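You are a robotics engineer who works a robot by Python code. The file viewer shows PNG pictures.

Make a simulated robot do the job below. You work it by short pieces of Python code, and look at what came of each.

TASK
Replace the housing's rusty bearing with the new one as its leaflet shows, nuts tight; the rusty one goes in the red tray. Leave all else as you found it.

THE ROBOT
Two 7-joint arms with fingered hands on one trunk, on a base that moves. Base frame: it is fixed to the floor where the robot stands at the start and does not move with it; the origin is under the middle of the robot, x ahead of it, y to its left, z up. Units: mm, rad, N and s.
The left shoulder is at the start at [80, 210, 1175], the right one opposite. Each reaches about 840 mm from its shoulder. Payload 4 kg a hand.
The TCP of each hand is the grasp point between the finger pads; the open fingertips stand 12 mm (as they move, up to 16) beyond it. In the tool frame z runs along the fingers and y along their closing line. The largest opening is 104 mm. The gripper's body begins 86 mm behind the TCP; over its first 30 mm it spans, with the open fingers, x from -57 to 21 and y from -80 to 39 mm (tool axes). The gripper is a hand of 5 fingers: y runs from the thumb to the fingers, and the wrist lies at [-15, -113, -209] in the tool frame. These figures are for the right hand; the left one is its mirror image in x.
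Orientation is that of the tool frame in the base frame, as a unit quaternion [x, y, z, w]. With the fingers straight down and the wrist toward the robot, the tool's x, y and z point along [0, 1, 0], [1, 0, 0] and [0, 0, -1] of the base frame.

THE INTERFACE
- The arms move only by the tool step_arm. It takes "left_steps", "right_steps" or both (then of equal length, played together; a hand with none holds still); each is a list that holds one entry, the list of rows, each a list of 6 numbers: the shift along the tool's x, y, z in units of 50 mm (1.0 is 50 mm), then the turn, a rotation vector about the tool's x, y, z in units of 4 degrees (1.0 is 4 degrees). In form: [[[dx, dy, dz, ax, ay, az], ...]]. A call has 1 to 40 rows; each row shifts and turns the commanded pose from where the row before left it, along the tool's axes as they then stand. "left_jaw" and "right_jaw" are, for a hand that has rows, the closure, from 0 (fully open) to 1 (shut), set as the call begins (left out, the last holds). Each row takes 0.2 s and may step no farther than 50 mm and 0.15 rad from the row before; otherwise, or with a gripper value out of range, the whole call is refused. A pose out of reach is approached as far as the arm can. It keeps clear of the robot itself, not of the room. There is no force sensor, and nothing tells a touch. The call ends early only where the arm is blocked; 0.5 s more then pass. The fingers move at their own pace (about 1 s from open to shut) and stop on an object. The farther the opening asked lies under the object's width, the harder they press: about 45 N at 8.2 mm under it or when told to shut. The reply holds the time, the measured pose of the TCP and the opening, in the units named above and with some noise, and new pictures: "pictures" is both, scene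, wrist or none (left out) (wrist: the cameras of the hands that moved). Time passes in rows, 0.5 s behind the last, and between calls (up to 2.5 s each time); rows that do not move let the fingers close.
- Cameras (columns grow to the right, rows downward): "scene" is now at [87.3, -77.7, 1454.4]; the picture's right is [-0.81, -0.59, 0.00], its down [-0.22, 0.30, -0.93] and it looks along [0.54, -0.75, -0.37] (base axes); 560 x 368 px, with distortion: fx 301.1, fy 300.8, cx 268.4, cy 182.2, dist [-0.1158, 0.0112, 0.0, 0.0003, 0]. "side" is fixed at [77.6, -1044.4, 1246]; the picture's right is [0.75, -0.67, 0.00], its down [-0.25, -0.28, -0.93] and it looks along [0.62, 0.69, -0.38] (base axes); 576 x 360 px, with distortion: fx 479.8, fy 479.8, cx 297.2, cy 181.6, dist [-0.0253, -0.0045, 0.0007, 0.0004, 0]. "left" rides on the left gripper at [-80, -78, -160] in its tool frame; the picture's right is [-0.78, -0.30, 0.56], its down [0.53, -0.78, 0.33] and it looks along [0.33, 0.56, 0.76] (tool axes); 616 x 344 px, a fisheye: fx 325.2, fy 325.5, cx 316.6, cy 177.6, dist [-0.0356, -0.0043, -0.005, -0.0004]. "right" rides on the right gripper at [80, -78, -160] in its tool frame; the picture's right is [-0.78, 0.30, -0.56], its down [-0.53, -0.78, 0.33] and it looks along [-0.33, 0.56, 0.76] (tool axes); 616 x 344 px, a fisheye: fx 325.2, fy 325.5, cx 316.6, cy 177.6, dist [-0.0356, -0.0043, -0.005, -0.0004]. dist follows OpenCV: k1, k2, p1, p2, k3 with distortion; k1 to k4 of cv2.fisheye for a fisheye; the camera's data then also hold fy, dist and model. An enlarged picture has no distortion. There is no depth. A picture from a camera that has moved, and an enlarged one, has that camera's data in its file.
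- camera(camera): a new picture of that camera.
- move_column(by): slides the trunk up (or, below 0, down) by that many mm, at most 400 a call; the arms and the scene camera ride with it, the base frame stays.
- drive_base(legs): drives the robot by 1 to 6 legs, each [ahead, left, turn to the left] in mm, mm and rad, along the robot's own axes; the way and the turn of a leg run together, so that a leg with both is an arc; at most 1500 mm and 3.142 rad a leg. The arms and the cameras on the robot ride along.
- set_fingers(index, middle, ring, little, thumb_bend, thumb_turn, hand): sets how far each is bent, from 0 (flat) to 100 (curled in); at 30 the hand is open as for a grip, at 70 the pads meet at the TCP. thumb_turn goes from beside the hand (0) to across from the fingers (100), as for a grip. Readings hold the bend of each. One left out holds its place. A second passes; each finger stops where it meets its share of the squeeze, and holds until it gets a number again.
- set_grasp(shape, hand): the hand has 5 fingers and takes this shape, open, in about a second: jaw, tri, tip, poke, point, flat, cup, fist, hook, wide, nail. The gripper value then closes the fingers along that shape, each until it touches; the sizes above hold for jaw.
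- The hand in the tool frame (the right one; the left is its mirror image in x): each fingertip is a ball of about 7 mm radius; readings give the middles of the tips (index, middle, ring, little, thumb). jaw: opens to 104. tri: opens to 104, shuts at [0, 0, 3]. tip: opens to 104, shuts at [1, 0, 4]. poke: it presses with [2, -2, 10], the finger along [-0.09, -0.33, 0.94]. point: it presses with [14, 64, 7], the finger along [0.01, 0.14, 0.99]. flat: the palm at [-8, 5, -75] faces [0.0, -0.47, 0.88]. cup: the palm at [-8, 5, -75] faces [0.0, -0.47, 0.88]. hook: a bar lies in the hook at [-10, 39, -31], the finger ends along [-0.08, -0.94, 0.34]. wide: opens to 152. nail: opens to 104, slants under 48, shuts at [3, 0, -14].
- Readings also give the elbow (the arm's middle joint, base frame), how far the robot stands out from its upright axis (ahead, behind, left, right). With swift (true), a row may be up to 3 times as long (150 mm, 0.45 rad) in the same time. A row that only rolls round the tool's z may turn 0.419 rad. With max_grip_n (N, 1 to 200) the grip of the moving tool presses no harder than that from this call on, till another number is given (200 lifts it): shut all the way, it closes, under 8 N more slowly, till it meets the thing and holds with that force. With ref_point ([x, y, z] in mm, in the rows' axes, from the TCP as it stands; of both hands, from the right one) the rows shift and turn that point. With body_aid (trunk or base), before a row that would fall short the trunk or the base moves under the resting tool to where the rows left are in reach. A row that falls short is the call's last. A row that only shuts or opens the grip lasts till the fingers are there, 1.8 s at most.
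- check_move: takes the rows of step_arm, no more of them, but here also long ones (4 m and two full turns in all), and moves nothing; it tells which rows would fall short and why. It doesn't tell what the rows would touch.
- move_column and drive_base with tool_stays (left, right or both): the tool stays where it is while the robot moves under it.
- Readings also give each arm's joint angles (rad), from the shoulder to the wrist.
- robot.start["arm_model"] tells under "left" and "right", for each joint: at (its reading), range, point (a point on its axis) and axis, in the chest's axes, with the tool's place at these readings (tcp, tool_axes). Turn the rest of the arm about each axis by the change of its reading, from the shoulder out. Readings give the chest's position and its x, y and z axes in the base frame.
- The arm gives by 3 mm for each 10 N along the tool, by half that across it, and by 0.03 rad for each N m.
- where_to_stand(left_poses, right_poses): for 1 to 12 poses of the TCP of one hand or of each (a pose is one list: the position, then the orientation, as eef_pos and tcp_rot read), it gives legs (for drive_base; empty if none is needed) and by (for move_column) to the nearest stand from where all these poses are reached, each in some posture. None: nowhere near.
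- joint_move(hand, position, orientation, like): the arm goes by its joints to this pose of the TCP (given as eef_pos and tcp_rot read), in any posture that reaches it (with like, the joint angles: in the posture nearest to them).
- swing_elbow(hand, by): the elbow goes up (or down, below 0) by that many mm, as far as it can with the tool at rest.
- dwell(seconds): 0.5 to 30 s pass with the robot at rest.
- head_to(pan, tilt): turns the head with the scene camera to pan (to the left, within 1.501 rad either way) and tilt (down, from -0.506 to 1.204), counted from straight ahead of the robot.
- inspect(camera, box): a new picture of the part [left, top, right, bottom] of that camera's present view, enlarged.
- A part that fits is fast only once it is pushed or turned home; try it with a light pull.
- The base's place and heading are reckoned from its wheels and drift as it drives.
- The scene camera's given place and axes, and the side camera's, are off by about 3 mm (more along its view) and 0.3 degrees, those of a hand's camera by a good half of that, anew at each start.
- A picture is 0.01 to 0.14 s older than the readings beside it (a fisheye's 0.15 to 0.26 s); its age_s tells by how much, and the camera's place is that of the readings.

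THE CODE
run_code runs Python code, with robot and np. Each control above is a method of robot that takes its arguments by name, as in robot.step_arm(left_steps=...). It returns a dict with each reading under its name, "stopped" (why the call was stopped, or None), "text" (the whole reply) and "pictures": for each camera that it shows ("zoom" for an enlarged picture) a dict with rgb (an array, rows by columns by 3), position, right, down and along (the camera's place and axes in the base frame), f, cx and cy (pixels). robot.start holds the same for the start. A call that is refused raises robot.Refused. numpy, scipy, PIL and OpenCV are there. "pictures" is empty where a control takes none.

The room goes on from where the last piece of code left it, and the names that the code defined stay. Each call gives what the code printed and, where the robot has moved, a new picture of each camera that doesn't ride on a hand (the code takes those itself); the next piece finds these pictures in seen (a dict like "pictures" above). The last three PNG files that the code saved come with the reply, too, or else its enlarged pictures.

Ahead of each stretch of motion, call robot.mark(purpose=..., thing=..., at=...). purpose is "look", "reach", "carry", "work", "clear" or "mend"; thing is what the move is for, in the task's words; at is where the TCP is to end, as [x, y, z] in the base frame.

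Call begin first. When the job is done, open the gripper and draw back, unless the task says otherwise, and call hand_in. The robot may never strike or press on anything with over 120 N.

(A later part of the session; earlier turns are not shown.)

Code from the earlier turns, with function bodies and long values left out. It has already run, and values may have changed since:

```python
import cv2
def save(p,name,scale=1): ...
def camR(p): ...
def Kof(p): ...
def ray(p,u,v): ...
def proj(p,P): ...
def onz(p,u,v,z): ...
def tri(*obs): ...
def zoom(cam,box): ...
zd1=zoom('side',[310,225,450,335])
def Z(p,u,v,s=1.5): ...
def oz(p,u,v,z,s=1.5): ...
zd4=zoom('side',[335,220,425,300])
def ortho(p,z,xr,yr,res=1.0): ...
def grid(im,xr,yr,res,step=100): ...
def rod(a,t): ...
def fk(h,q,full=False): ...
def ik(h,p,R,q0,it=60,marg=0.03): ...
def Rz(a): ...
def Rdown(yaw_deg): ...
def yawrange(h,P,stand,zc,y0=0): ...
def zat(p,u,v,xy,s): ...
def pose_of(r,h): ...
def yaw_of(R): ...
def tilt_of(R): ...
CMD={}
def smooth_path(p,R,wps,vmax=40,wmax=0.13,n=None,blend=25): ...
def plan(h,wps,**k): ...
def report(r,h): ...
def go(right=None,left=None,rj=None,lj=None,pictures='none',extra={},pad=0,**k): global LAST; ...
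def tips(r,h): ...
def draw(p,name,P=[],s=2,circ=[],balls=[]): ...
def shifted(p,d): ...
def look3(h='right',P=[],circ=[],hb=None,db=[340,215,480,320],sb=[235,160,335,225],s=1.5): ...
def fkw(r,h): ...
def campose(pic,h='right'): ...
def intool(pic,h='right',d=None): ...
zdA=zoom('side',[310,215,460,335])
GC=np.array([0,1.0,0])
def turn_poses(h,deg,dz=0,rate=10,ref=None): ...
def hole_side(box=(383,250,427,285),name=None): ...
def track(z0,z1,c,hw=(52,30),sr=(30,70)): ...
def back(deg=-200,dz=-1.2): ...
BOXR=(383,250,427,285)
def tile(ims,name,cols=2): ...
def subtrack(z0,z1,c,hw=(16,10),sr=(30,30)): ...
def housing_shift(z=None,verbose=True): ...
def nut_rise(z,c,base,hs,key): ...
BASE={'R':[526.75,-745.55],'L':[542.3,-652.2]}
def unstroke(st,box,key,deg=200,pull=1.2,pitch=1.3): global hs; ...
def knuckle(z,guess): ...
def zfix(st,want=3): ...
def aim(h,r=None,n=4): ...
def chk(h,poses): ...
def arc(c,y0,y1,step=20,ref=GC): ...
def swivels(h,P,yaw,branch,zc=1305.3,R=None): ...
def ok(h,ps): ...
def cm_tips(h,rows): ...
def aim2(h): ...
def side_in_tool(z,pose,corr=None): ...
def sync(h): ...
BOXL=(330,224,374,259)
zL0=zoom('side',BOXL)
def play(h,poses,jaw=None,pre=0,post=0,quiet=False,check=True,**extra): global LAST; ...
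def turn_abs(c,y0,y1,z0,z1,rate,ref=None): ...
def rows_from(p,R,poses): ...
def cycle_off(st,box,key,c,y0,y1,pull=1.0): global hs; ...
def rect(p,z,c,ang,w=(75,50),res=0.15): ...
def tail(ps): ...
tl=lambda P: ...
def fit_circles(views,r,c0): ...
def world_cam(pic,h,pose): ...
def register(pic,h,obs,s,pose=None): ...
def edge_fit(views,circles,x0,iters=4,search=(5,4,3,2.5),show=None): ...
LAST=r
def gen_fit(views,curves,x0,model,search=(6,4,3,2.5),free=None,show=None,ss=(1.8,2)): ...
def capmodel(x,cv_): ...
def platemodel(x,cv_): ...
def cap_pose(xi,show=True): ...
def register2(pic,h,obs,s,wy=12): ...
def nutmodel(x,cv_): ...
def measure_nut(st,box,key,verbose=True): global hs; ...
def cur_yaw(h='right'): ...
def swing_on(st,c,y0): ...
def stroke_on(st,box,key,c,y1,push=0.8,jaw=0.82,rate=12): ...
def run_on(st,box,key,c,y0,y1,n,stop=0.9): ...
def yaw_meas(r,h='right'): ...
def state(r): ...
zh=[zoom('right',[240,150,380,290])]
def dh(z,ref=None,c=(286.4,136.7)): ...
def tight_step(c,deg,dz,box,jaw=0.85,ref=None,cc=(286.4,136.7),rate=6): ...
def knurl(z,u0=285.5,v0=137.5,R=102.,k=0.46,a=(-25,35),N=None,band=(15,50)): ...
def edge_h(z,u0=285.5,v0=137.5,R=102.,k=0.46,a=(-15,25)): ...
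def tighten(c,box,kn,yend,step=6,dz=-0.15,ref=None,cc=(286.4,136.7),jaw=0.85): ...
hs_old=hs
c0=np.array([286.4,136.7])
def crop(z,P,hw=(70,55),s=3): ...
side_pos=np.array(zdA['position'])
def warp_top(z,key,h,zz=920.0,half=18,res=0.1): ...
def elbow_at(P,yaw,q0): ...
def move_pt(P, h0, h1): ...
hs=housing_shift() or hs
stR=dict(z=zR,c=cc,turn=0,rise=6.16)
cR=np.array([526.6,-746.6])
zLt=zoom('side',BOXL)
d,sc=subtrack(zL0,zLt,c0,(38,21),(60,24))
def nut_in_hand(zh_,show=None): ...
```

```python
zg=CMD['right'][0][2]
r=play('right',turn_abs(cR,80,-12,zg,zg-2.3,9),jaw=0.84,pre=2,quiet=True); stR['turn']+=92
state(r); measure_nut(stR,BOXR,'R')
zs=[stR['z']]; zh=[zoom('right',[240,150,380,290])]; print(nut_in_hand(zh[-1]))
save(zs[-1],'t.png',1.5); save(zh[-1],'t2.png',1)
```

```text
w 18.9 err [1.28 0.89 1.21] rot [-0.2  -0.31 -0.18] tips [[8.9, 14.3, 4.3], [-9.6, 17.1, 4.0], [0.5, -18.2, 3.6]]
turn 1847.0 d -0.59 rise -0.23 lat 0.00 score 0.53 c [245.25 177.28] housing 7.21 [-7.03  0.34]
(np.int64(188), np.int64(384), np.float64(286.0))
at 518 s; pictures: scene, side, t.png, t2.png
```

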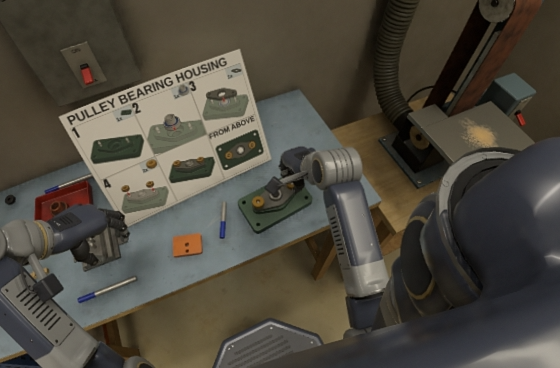

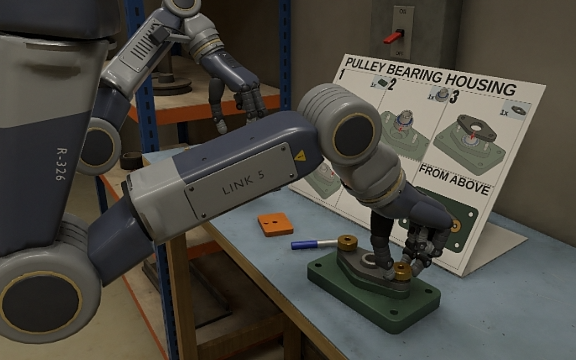

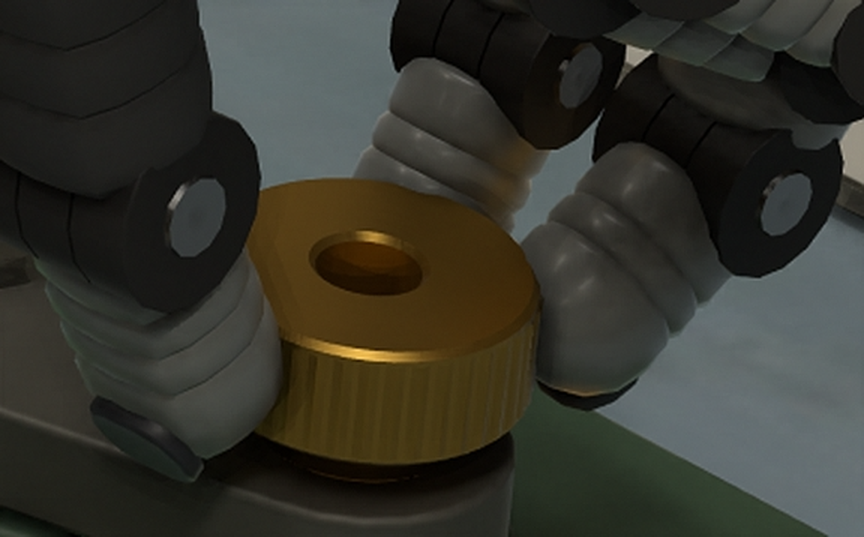

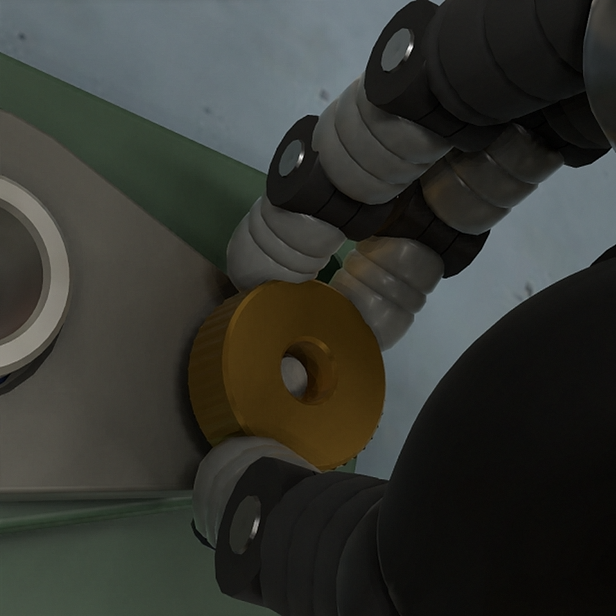

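```python
def cyl(z,key,h,ang,zz,r=13.5):
    c=np.array(BASE[key])+h[key]; a0=np.arctan2(side_pos[1]-c[1],side_pos[0]-c[0])
    A,ZZ=np.meshgrid(a0+np.radians(ang),zz)
    P=np.c_[c[0]+r*np.cos(A).ravel(),c[1]+r*np.sin(A).ravel(),ZZ.ravel()]
    uv=np.array(proj(z,P)); uv=uv if uv.shape[1]==2 else uv.T
    return cv2.remap(z['rgb'].astype(np.float32),uv[:,0].reshape(A.shape).astype(np.float32),uv[:,1].reshape(A.shape).astype(np.float32),cv2.INTER_CUBIC)
def knurl3(z,key,h,a=(-35,35)):
    ang=np.arange(a[0],a[1],0.25); im=cyl(z,key,h,ang,np.arange(911.5,917,0.2)); ph=np.radians(ang)
    p=im[...,:2].sum(2).mean(0); p=p/np.polyval(np.polyfit(ph,p,3),ph)-1; w=np.hanning(len(p)); c=(w*p*np.exp(-40j*ph)).sum()
    return round(float(-np.degrees(np.angle(c))/40),2), round(float(abs(c)/w.sum()),3)
def height3(z,key,h,a=(-20,20)):
    zz=np.arange(906,913,0.02); im=cyl(z,key,h,np.arange(a[0],a[1],0.5),zz); p=(im[...,0]-im[...,2]).mean(1)
    d=np.gradient(p); i=np.argmax(d); s=slice(max(0,i-20),i+21); w=np.clip(d[s],0,None); return round(float((zz[s]*w).sum()/w.sum()),3)
print(knurl3(zs[-1],'R',hs),height3(zs[-1],'R',hs))
h0=dict(L=np.zeros(2),R=np.zeros(2))
print('orig R',[height3(z_,'R',h0) for z_ in (zd4,zd1)],'orig L',[height3(z_,'L',h0) for z_ in (zd4,zd1,zdA)],'zL0',height3(zL0,'L',hs_old,(-35,-10)),'L now',height3(zoom('side',BOXL),'L',hs),height3(zoom('side',[310,215,460,335]),'L',hs))
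def tighten3(key,c,box,yend,step=7,dz=-0.1,jaw=0.84,target=382,a=(-35,35),nmax=99):
    global hs
    hs=housing_shift(verbose=False) or hs; th0=hs['th']; k0=knurl3(zs[-1],key,hs,a)[0]; n=0
    while cur_yaw()-step>=yend and n<nmax:
        y=cur_yaw(); p,R=CMD['right']; n+=1
        off=(nut_in_hand(zh[-1])[1]-target)/8.0      # + : hand too far along its +x
        c[:]=c-np.clip(0.6*off,-0.8,0.8)*R[:2,0]*(abs(off)>0.4)
        r=play('right',turn_abs(c,y,y-step,p[2],p[2]+dz,3.6),jaw=jaw,quiet=True)
        zs.append(zoom('side',box)); zh.append(zoom('right',[240,150,380,290]))
        hs=housing_shift(verbose=False) or hs; k=knurl3(zs[-1],key,hs,a); d=(k0-k[0]+1.2)%9-1.2; k0=k[0]
        e=nut_in_hand(zh[-1])[1]
        print('yaw',y-step,'nut turned %.1f'%d,k,'h',height3(zs[-1],key,hs),'twist',yaw_meas(r)[2].round(2),'w',r['right_grip_width'],'thumb',r['right_fingertips'][4],'edge',e,'err',r['right_eef_pos']-CMD['right'][0],'housing %.2f'%hs['th'],hs['C'])
        if abs(hs['th']-th0)>0.25 or d<1.2 or abs(e-target)>11: break
    save(zs[-1],'t.png',1.3); save(zh[-1],'t2.png',1)
tighten3('R',cR,BOXR,-48)
```

```text
(-1.8, 0.026) 909.255
orig R [909.333, 909.343] orig L [909.497, 909.52, 909.53] zL0 909.461 L now 909.172 909.165
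yaw -19.0 nut turned 6.3 (0.9, 0.024) h 909.235 twist 0.04 w 19.1 thumb [0.5, -18.2, 3.6] edge 383 err [1.05 0.87 1.31] housing 7.21 [-12.92   0.96]
yaw -26.0 nut turned -0.8 (1.68, 0.024) h 909.215 twist -0.15 w 18.8 thumb [0.5, -18.2, 3.6] edge 384 err [1.2  0.66 1.21] housing 7.21 [-12.92   0.96]
at 520 s; pictures: scene, side, t.png, t2.png
```

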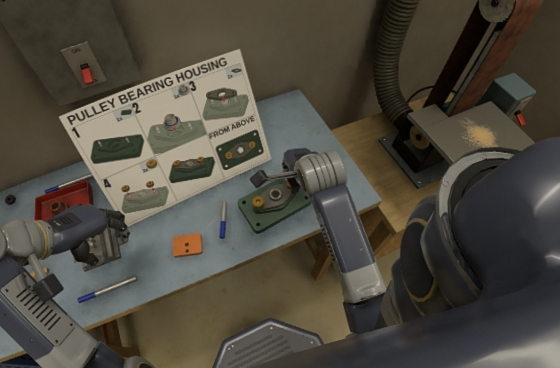

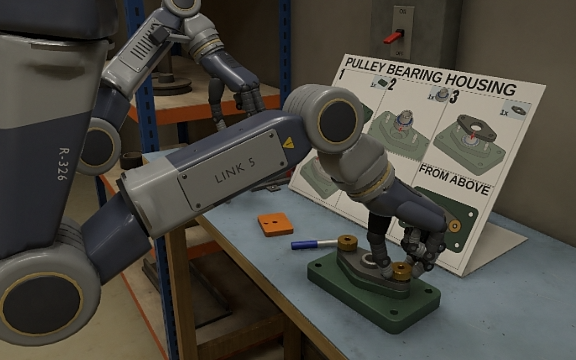

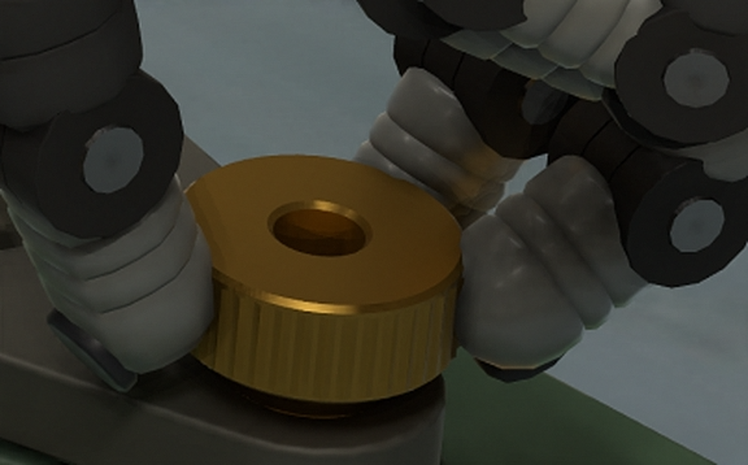

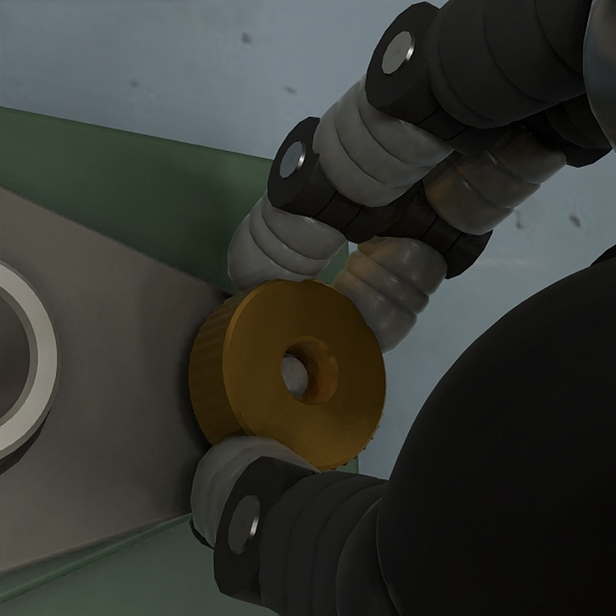

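```python
def tighten3(key,c,box,yend,step=6,dz=-0.1,jaw=0.84,target=382,a=(-35,35),nmax=99):
    global hs
    hs=housing_shift(verbose=False) or hs; th0=hs['th']; k0=knurl3(zs[-1],key,hs,a)[0]; H0=height3(zs[-1],key,hs); n=0
    while cur_yaw()-step>=yend and n<nmax:
        y=cur_yaw(); p,R=CMD['right']; n+=1
        off=(nut_in_hand(zh[-1])[1]-target)/8.0      # + : hand too far along its +x
        c[:]=c-np.clip(0.6*off,-0.8,0.8)*R[:2,0]*(abs(off)>0.4)
        r=play('right',turn_abs(c,y,y-step,p[2],p[2]+dz,step/2+.1),jaw=jaw,quiet=True)
        zs.append(zoom('side',box)); zh.append(zoom('right',[240,150,380,290]))
        hs=housing_shift(verbose=False) or hs; k=knurl3(zs[-1],key,hs,a); d=(k0-k[0]+0.9)%9-0.9; k0=k[0]
        e=nut_in_hand(zh[-1])[1]; H=height3(zs[-1],key,hs)
        print('yaw',y-step,'nut turned %.1f'%d,k,'h',H,'twist',yaw_meas(r)[2].round(2),'w',r['right_grip_width'],'thumb',r['right_fingertips'][4],'edge',e,'err',r['right_eef_pos']-CMD['right'][0],'housing %.2f'%hs['th'],hs['C'])
        if abs(hs['th']-th0)>0.25 or (d<1.2 and H>H0-0.012) or abs(e-target)>11: break
        H0=H
    save(zs[-1],'t.png',1.3); save(zh[-1],'t2.png',1)
tighten3('R',cR,BOXR,-62)
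```

```text
yaw -32.0 nut turned 3.4 (-1.77, 0.024) h 909.209 twist -0.0 w 18.4 thumb [0.5, -18.2, 3.6] edge 384 err [1.25 0.67 1.51] housing 7.21 [-12.94   0.96]
yaw -38.0 nut turned 6.0 (1.23, 0.023) h 909.194 twist 0.1 w 19.6 thumb [0.5, -18.2, 3.6] edge 386 err [1.39 0.98 1.21] housing 7.22 [-12.95   0.96]
yaw -44.0 nut turned 7.5 (2.76, 0.023) h 909.163 twist 0.31 w 18.8 thumb [0.5, -18.2, 3.6] edge 385 err [ 2.4  -0.66  1.91] housing 7.21 [-12.94   0.96]
yaw -50.0 nut turned 5.2 (-2.44, 0.024) h 909.121 twist 0.13 w 18.2 thumb [0.5, -18.2, 3.6] edge 386 err [ 2.23 -0.93  2.01] housing 7.23 [-12.93   0.98]
yaw -56.0 nut turned 4.8 (1.81, 0.023) h 909.108 twist 0.19 w 18.5 thumb [-0.7, -18.8, 3.9] edge 385 err [ 2.47 -0.8   2.21] housing 7.23 [-12.92   0.98]
yaw -62.0 nut turned 6.2 (-4.39, 0.022) h 909.096 twist 0.24 w 19.2 thumb [-0.1, -18.3, 2.5] edge 387 err [ 2.48 -0.45  1.91] housing 7.23 [-12.93   0.97]
at 525 s; pictures: scene, side, t.png, t2.png
```

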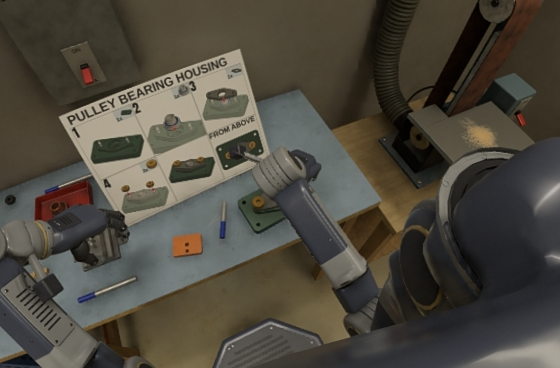

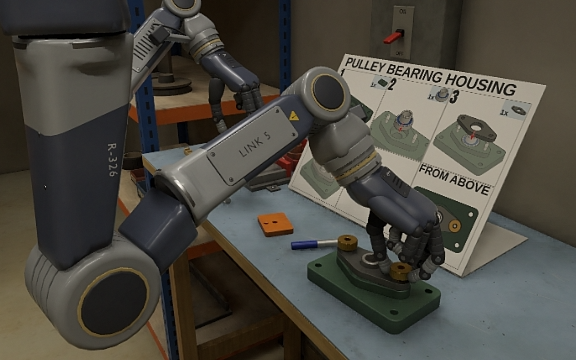

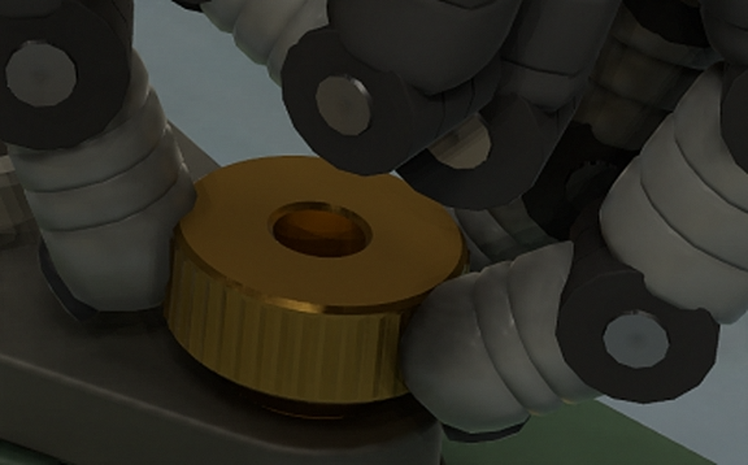

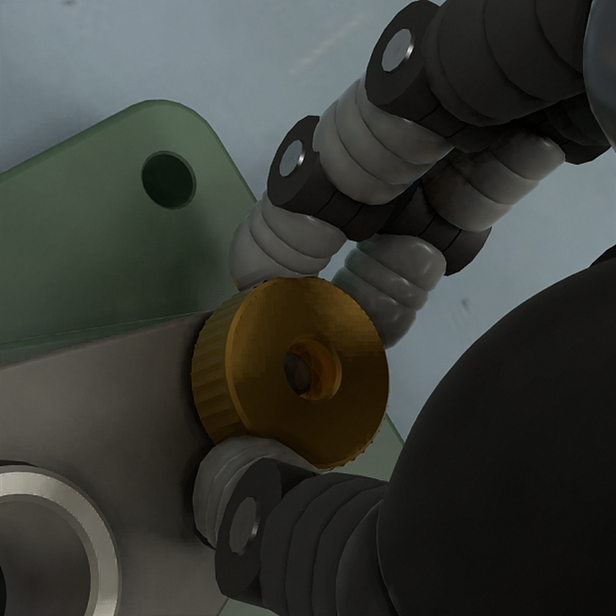

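```python
sync('right'); stR['rise']=-0.25
cR=np.array([526.4,-746.8])
r=swing_on(stR,cR,0)
print(nut_in_hand(stR['open']))
z_=zoom('side',BOXR); print(knurl3(z_,'R',hs,(-10,50)),knurl3(zs[-1],'R',hs,(-10,20)),height3(z_,'R',hs,(0,30)),height3(zs[-1],'R',hs,(0,20)))
save(z_,'t.png',1.3); save(stR['open'],'t2.png',1)
```

```text
swung: q [0.618, -0.093, -0.305, 1.972, 0.251, -1.293, -0.456] elb 1006.9 err [ 0.6  -0.4  -1.68]
(np.int64(194), np.int64(390), np.float64(292.0))
(-3.62, 0.017) (4.34, 0.021) 909.163 909.1
at 527 s; pictures: scene, side, t.png, t2.png
```

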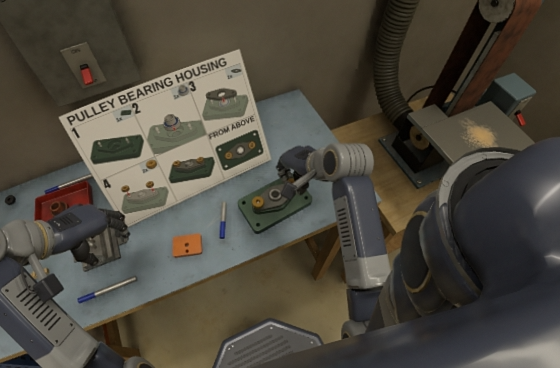

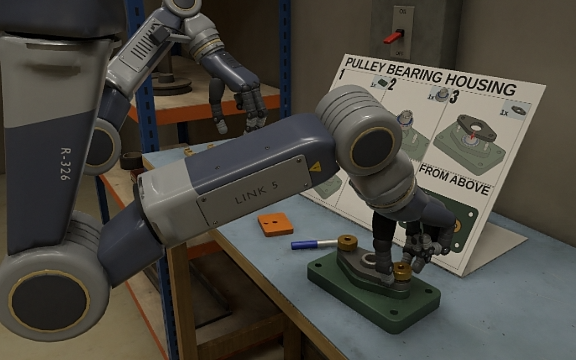

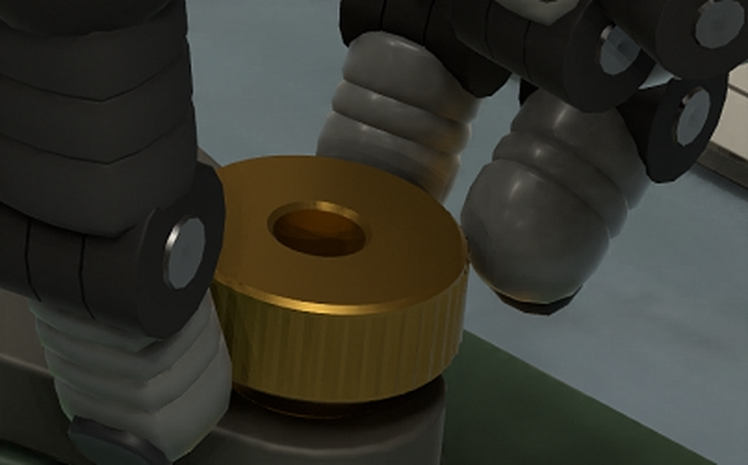

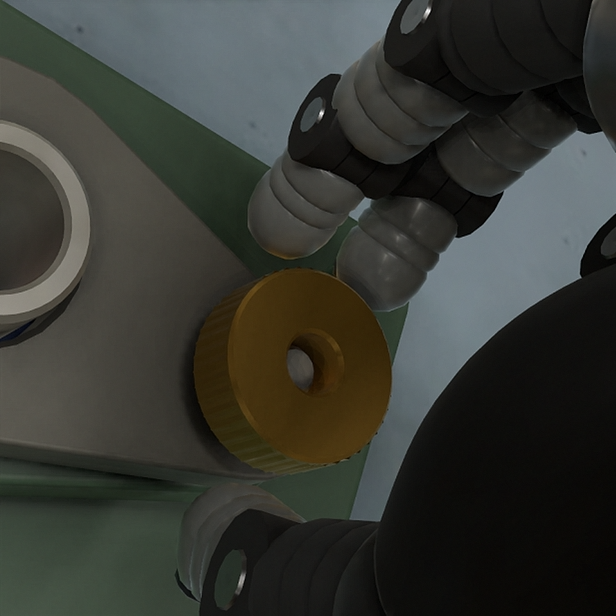

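```python
zg=CMD['right'][0][2]
r=play('right',turn_abs(cR,0,-8,zg,zg-1.0,4),jaw=0.85,pre=2,quiet=True); state(r)
zs.append(zoom('side',BOXR)); zh.append(zoom('right',[240,150,380,290])); print(nut_in_hand(zh[-1]),knurl3(zs[-1],'R',hs,(-10,50)),height3(zs[-1],'R',hs))
tighten3('R',cR,BOXR,-62,jaw=0.85,target=385,a=(-20,35),nmax=4)
```

```text
w 19.9 err [-0.11  1.86 -0.18] rot [ 0.08 -0.09  0.13] tips [[9.4, 16.4, 4.4], [-8.8, 18.5, 4.0], [-3.1, -18.1, 1.0]]
(np.int64(200), np.int64(396), np.float64(298.0)) (-4.27, 0.018) 909.094
yaw -14.0 nut turned 7.7 (-3.69, 0.023) h 909.076 twist 0.03 w 17.8 thumb [-2.5, -17.4, 2.0] edge 391 err [ 0.08  2.45 -0.38] housing 7.21 [-12.94   0.97]
yaw -20.0 nut turned 5.7 (-0.42, 0.022) h 909.061 twist 0.62 w 19.1 thumb [-1.8, -17.2, 1.5] edge 391 err [ 0.06  2.69 -0.18] housing 7.21 [-12.92   0.96]
yaw -26.0 nut turned -0.0 (-0.4, 0.021) h 909.065 twist 0.58 w 19.0 thumb [2.0, -16.8, 1.6] edge 400 err [2.47 3.71 1.22] housing 7.20 [-12.92   0.95]
at 532 s; pictures: scene, side, t.png, t2.png
```

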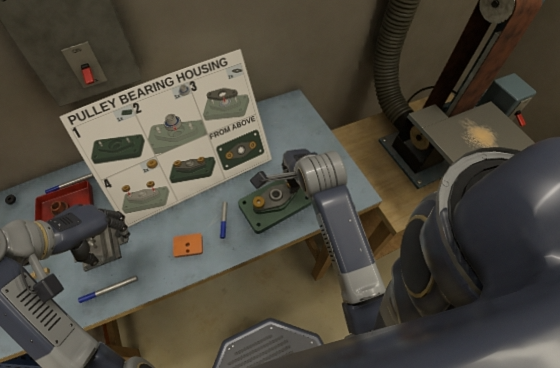

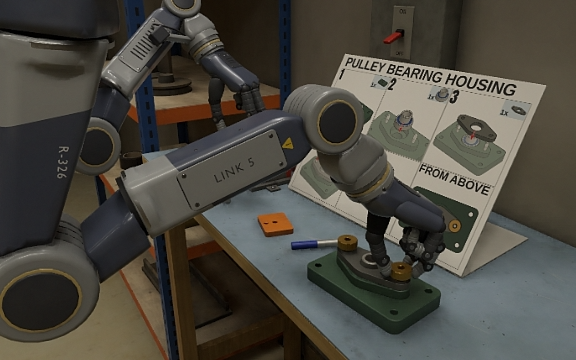

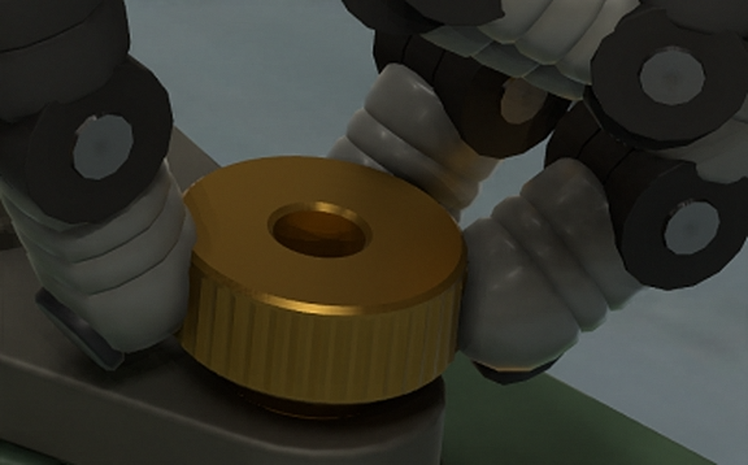

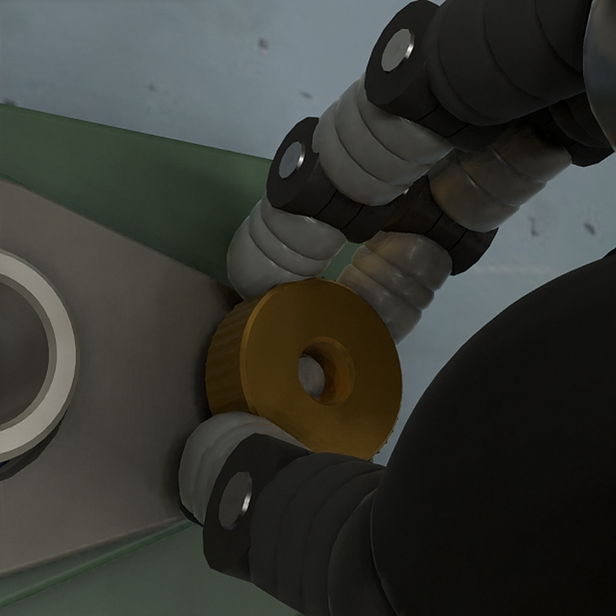

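```python
sync('right'); print(cR,CMD['right'][0])
cR=np.array([526.2,-747.4]); stR['rise']=-0.25
r=swing_on(stR,cR,-12)
print(nut_in_hand(stR['open']))
z_=zoom('side',BOXR); print(knurl3(z_,'R',hs,(-20,35)),height3(z_,'R',hs))
save(stR['open'],'t2.png',1)
```

```text
[ 526.03 -748.45] [ 525.   -748.05  909.  ]
swung: q [0.572, -0.127, -0.347, 2.0, 0.058, -1.236, -0.175] elb 1006.5 err [ 1.08 -0.11  0.42]
(np.int64(186), np.int64(382), np.float64(284.0))
(-0.17, 0.02) 909.153
at 534 s; pictures: scene, side, t2.png
```

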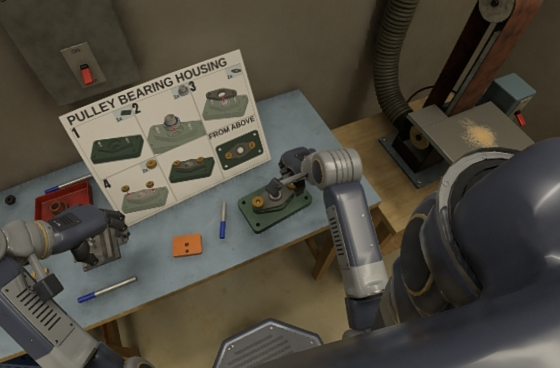

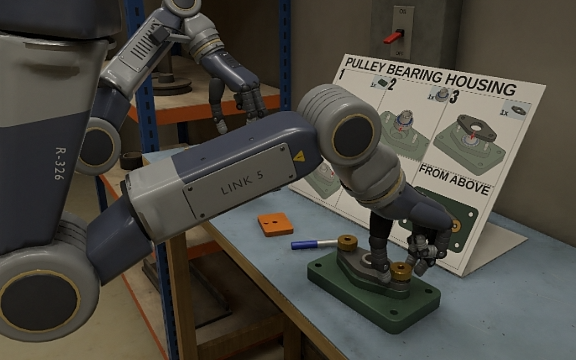

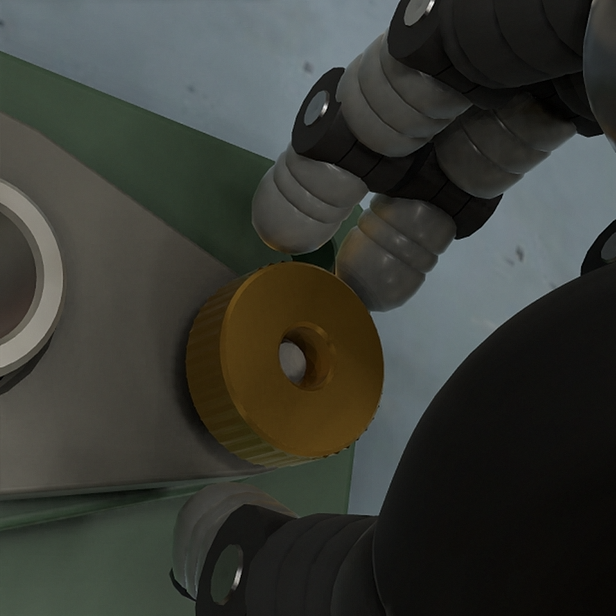

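```python
p,R=CMD['right']; cR=cR+0.5*R[:2,1]-0.3*R[:2,0]; zg=p[2]
r=play('right',turn_abs(cR,-12,-15,zg,zg-1.2,4),jaw=0.86,pre=2,quiet=True); state(r)
zs.append(zoom('side',BOXR)); zh.append(zoom('right',[240,150,380,290])); print(nut_in_hand(zh[-1]),knurl3(zs[-1],'R',hs,(-20,35)),height3(zs[-1],'R',hs))
save(zs[-1],'t.png',1.3); save(zh[-1],'t2.png',1)
if nut_in_hand(zh[-1])[1]<392: tighten3('R',cR,BOXR,-62,step=4,dz=-0.2,jaw=0.86,target=381,a=(-20,35),nmax=2)
```

```text
w 17.6 err [0.54 1.54 0.62] rot [-0.11 -0.23  0.05] tips [[8.4, 17.1, 3.9], [-9.0, 17.0, 3.4], [-1.1, -17.1, 2.6]]
(np.int64(188), np.int64(385), np.float64(286.5)) (-0.46, 0.023) 909.069
yaw -19.0 nut turned 0.1 (-0.56, 0.021) h 909.061 twist 0.36 w 18.1 thumb [-2.0, -16.9, 2.2] edge 387 err [0.8  1.86 0.72] housing 7.21 [-12.92   0.96]
at 537 s; pictures: scene, side, t.png, t2.png
```

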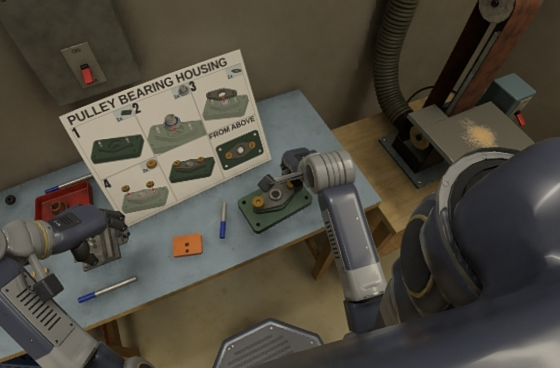

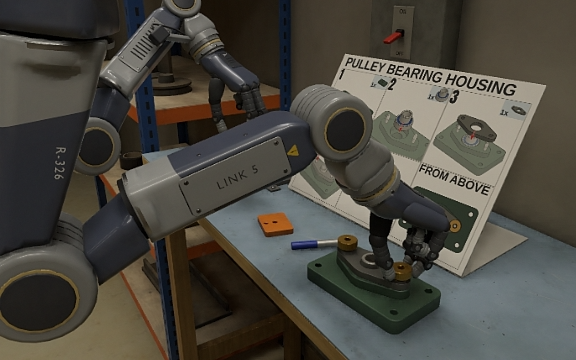

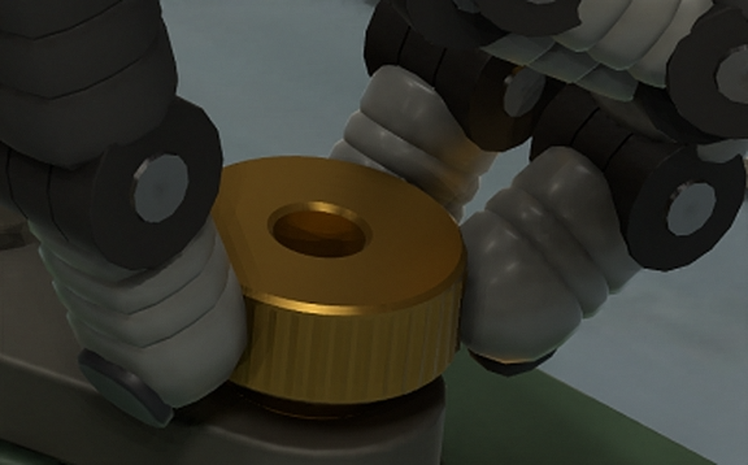

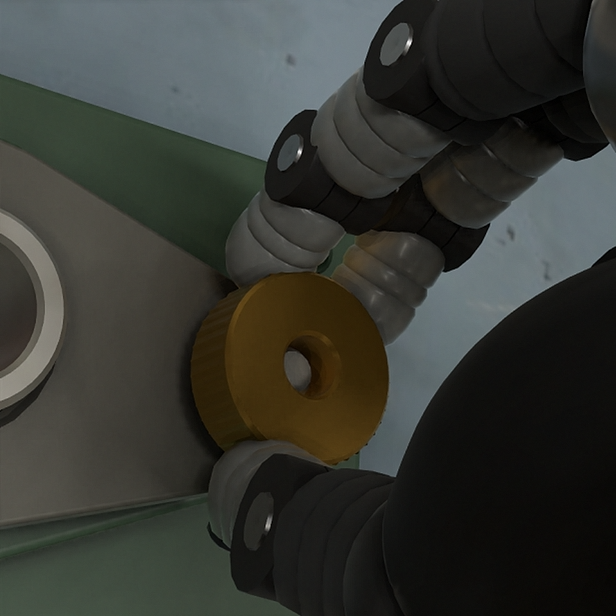

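```python
for i in range(2):
    tighten3('R',cR,BOXR,-62,step=4,dz=-0.2,jaw=0.86,target=383,a=(-20,35),nmax=1)
    if nut_in_hand(zh[-1])[1]>391 or LAST['right_fingertips'][4][0]>0.5: break
```

```text
yaw -23.0 nut turned 0.4 (-0.95, 0.021) h 909.064 twist 0.41 w 17.9 thumb [-0.9, -16.5, 1.4] edge 384 err [-1.53 -0.12  1.62] housing 7.21 [-12.92   0.96]
yaw -27.0 nut turned -0.1 (-0.87, 0.021) h 909.071 twist 0.18 w 18.0 thumb [-0.9, -16.5, 1.4] edge 374 err [-0.46 -1.08  0.02] housing 7.21 [-12.94   0.96]
at 538 s; pictures: scene, side, t.png, t2.png
```

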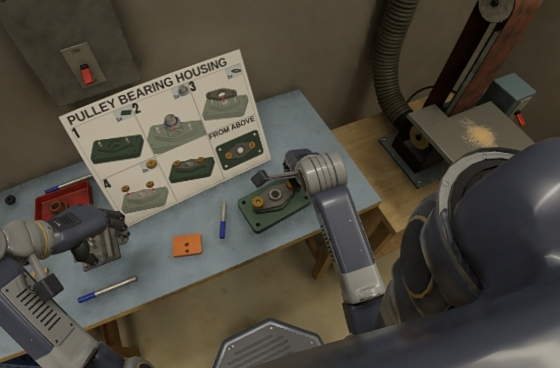

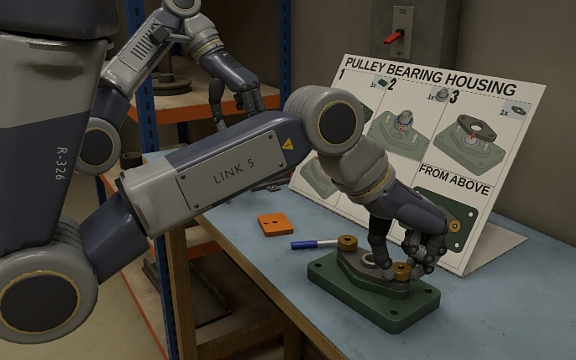

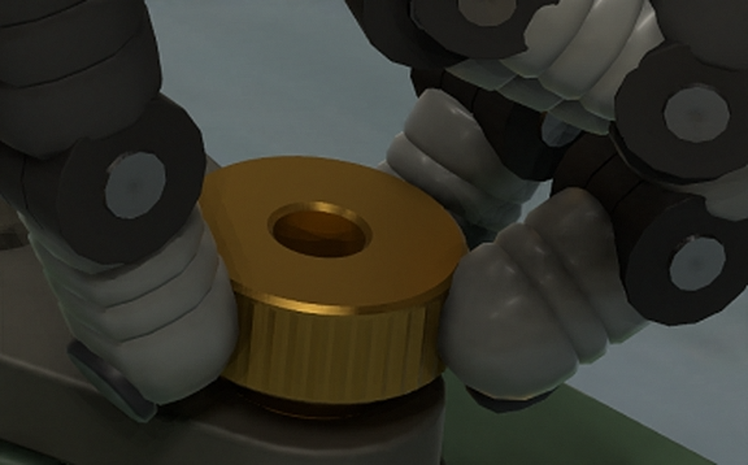

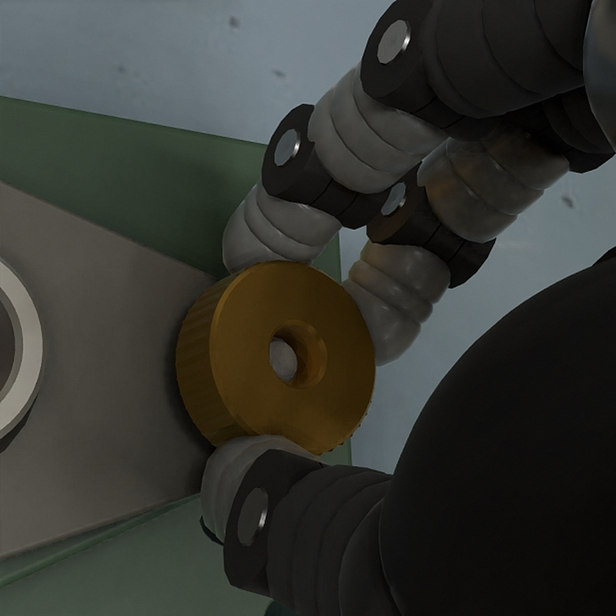

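```python
robot.mark(purpose='clear',thing='the right nut',at=[526,-747,930])
sync('right'); p,R=CMD['right']
r=play('right',[(p+[0,0,6],R),(p+[0,0,21],R)],jaw=0.62,pre=2,quiet=True)
hs=housing_shift() or hs
zRf=zoom('side',BOXR); zLf=zoom('side',BOXL)
print('R',height3(zRf,'R',hs),knurl3(zRf,'R',hs),'L',height3(zLf,'L',hs),knurl3(zLf,'L',hs))
zfull_=zoom('side',[310,215,460,335]); print('R',height3(zfull_,'R',hs),'L',height3(zfull_,'L',hs))
save(zRf,'a.png',1.3); save(zLf,'b.png',1.3); save(zfull_,'c.png',2)
```

```text
housing turn 7.21 shift at R [-7.05  0.34] L [-18.85   1.57] n 3
R 909.159 (-0.63, 0.022) L 909.3 (4.39, 0.037)
R 909.166 L 909.35
at 540 s; pictures: scene, side, a.png, b.png, c.png
```

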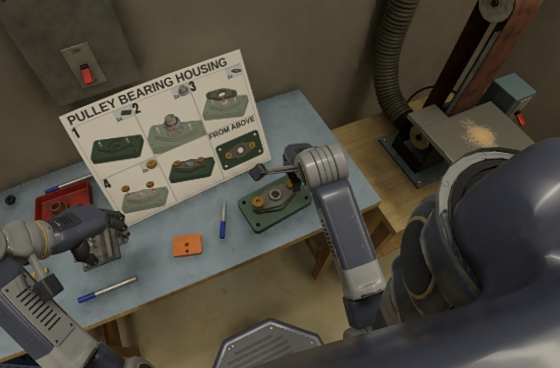

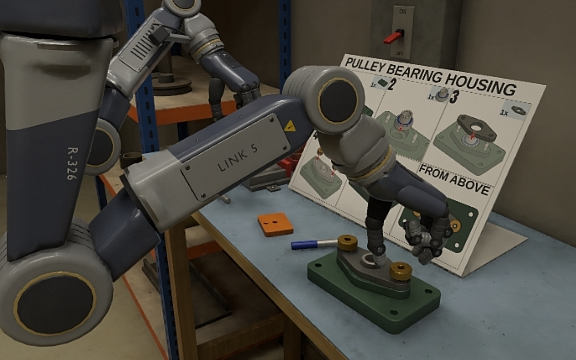

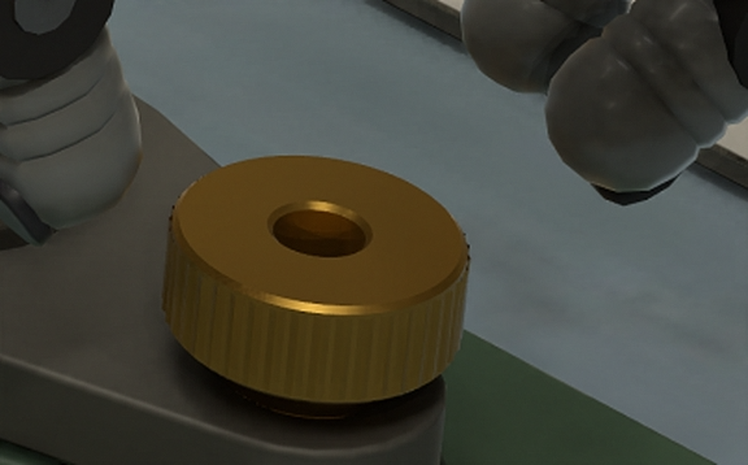

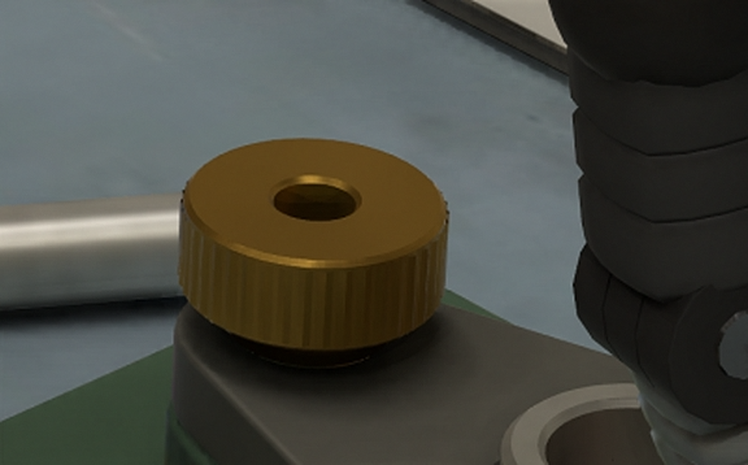

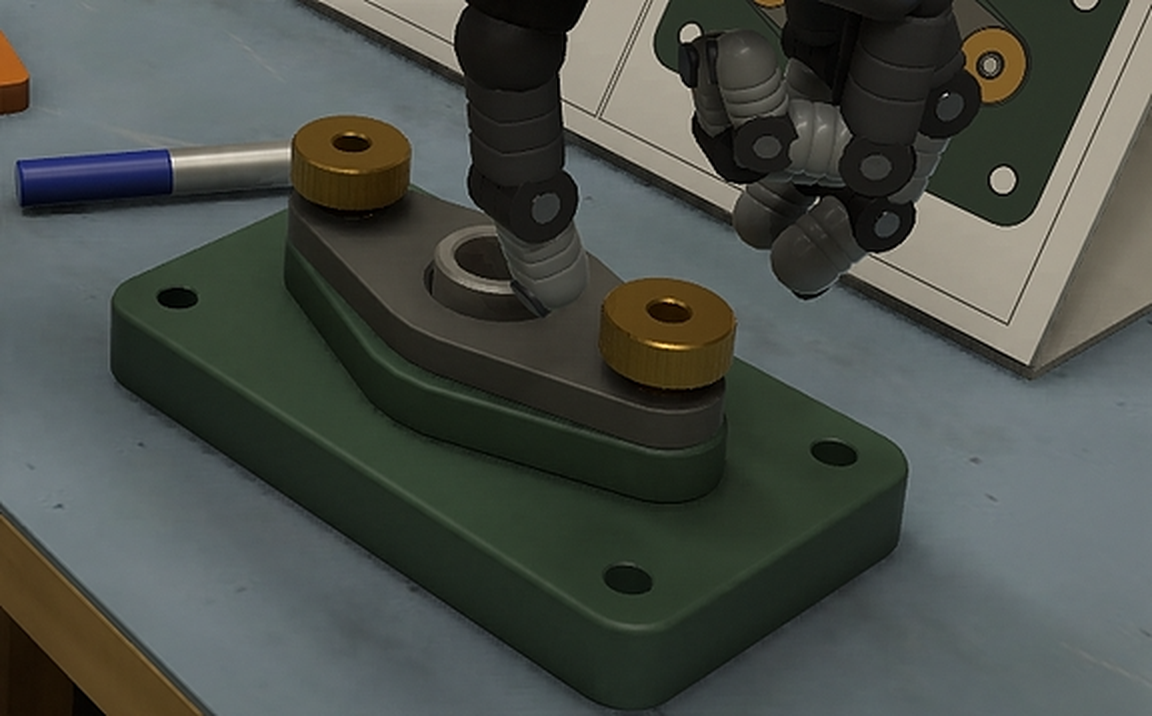

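```python
robot.mark(purpose='reach',thing='the left nut',at=[530,-651,911])
cL2=np.array([530.4,-651.5]); YL=-8; RL=Rdown(YL); t_=np.r_[cL2,910.6]-RL@GC
ps=smooth_path(*CMD['right'],[(t_+[0,-14,22],Rdown(-10)),(t_+[0,0,15],RL),(t_+[0,0,5],RL),(t_,RL)],vmax=28,blend=10)
r=play('right',ps,jaw=0.63); print(len(ps),sync('right'))
zo=zoom('right',[240,150,380,290]); print(nut_in_hand(zo)); save(zo,'a.png',1)
hs=housing_shift() or hs
z_=zoom('side',BOXL); print(knurl3(z_,'L',hs,(-10,45)),knurl3(zLf,'L',hs,(-10,45))); save(z_,'b.png',1.3)
```

```text
right pos [ 529.1 -650.7  910.4] yaw -8.1 tilt [-0.11 -0.4 ] | err [-0.31  0.66 -0.2 ] [-0.4   0.11 -0.11] w 37.7 elb [133.2, -639.7, 1011.2] t 542.0 
6 (array([-0.11,  0.06, -0.6 ]), array([0.  , 0.  , 0.01]))
(np.int64(225), np.int64(389), np.float64(307.0))
housing turn 7.22 shift at R [-7.02  0.34] L [-18.85   1.57] n 3
(-4.26, 0.036) (-4.46, 0.035)
at 542 s; pictures: scene, side, a.png, b.png
```

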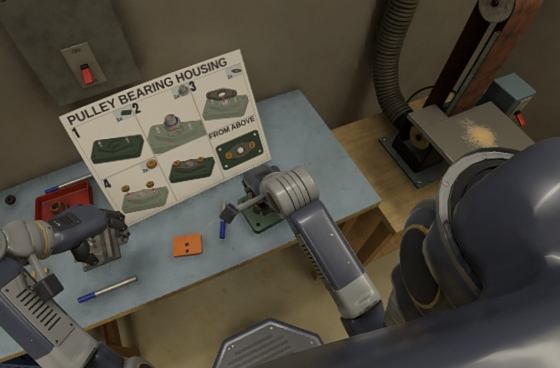

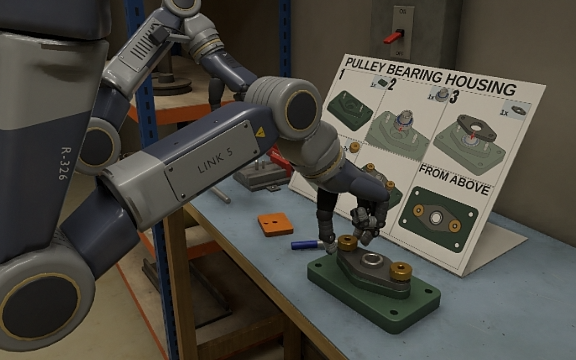

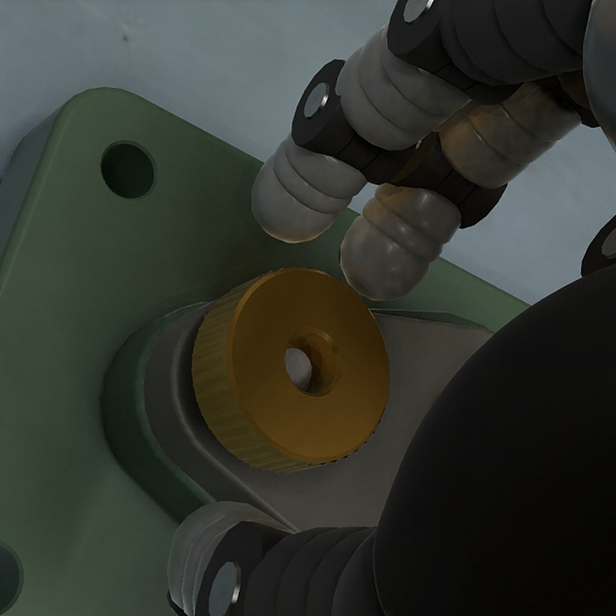

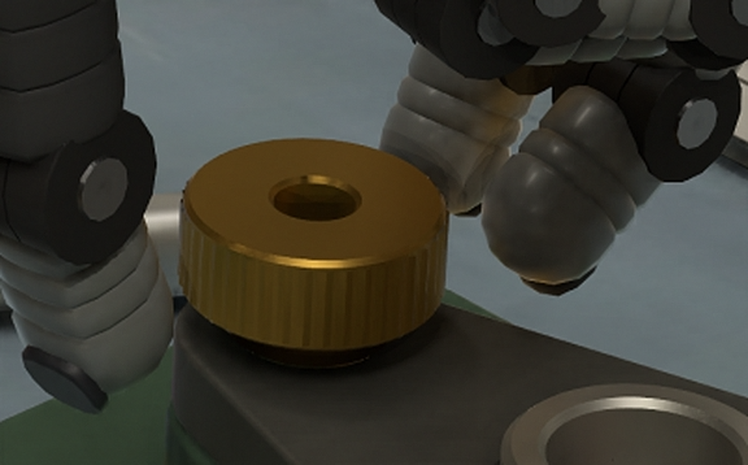

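```python
robot.mark(purpose='work',thing='the left nut',at=[530,-652,909])
p,R=CMD['right']; cL2=cL2-0.9*R[:2,0]+0.2*R[:2,1]; zg=p[2]
ps=[(p-0.9*R[:,0]+0.2*R[:,1],R)]*2+turn_abs(cL2,YL,YL-5,zg,zg-1.0,2.6)
r=play('right',ps,jaw=0.85,quiet=True); state(r)
zs=[zoom('side',BOXL)]; zh=[zoom('right',[240,150,380,290])]; print(nut_in_hand(zh[-1]),knurl3(zs[-1],'L',hs,(-10,35)),height3(zs[-1],'L',hs))
save(zs[-1],'t.png',1.3); save(zh[-1],'t2.png',1)
still=0
for i in range(6):
    if nut_in_hand(zh[-1])[1]>391 or LAST['right_fingertips'][4][0]>1.2: print('off centre'); break
    k0=knurl3(zs[-1],'L',hs,(-10,35))[0]; th0=hs['th']
    tighten3('L',cL2,BOXL,-55,step=5,dz=-0.2,jaw=0.85,target=382,a=(-10,35),nmax=1)
    d=(k0-knurl3(zs[-1],'L',hs,(-10,35))[0]+0.9)%9-0.9
    still=still+1 if d<1.0 else 0
    if still>=2 or abs(hs['th']-th0)>0.25: break
```

```text
w 21.4 err [-0.9   0.69 -0.3 ] rot [0.11 0.23 0.34] tips [[8.0, 17.5, 3.0], [-9.1, 17.2, 2.9], [-0.1, -17.3, 2.2]]
(np.int64(220), np.int64(385), np.float64(302.5)) (-3.84, 0.047) 909.211
yaw -18.0 nut turned 0.2 (-4.01, 0.047) h 909.217 twist 0.02 w 20.4 thumb [-1.2, -16.2, 1.8] edge 389 err [-1.32 -1.19 -0.2 ] housing 7.22 [-12.93   0.96]
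yaw -23.0 nut turned 0.3 (-4.29, 0.047) h 909.211 twist 0.41 w 20.9 thumb [-1.8, -16.3, 2.9] edge 389 err [-1.09 -0.27  0.  ] housing 7.22 [-12.93   0.96]
at 546 s; pictures: scene, side, t.png, t2.png
```

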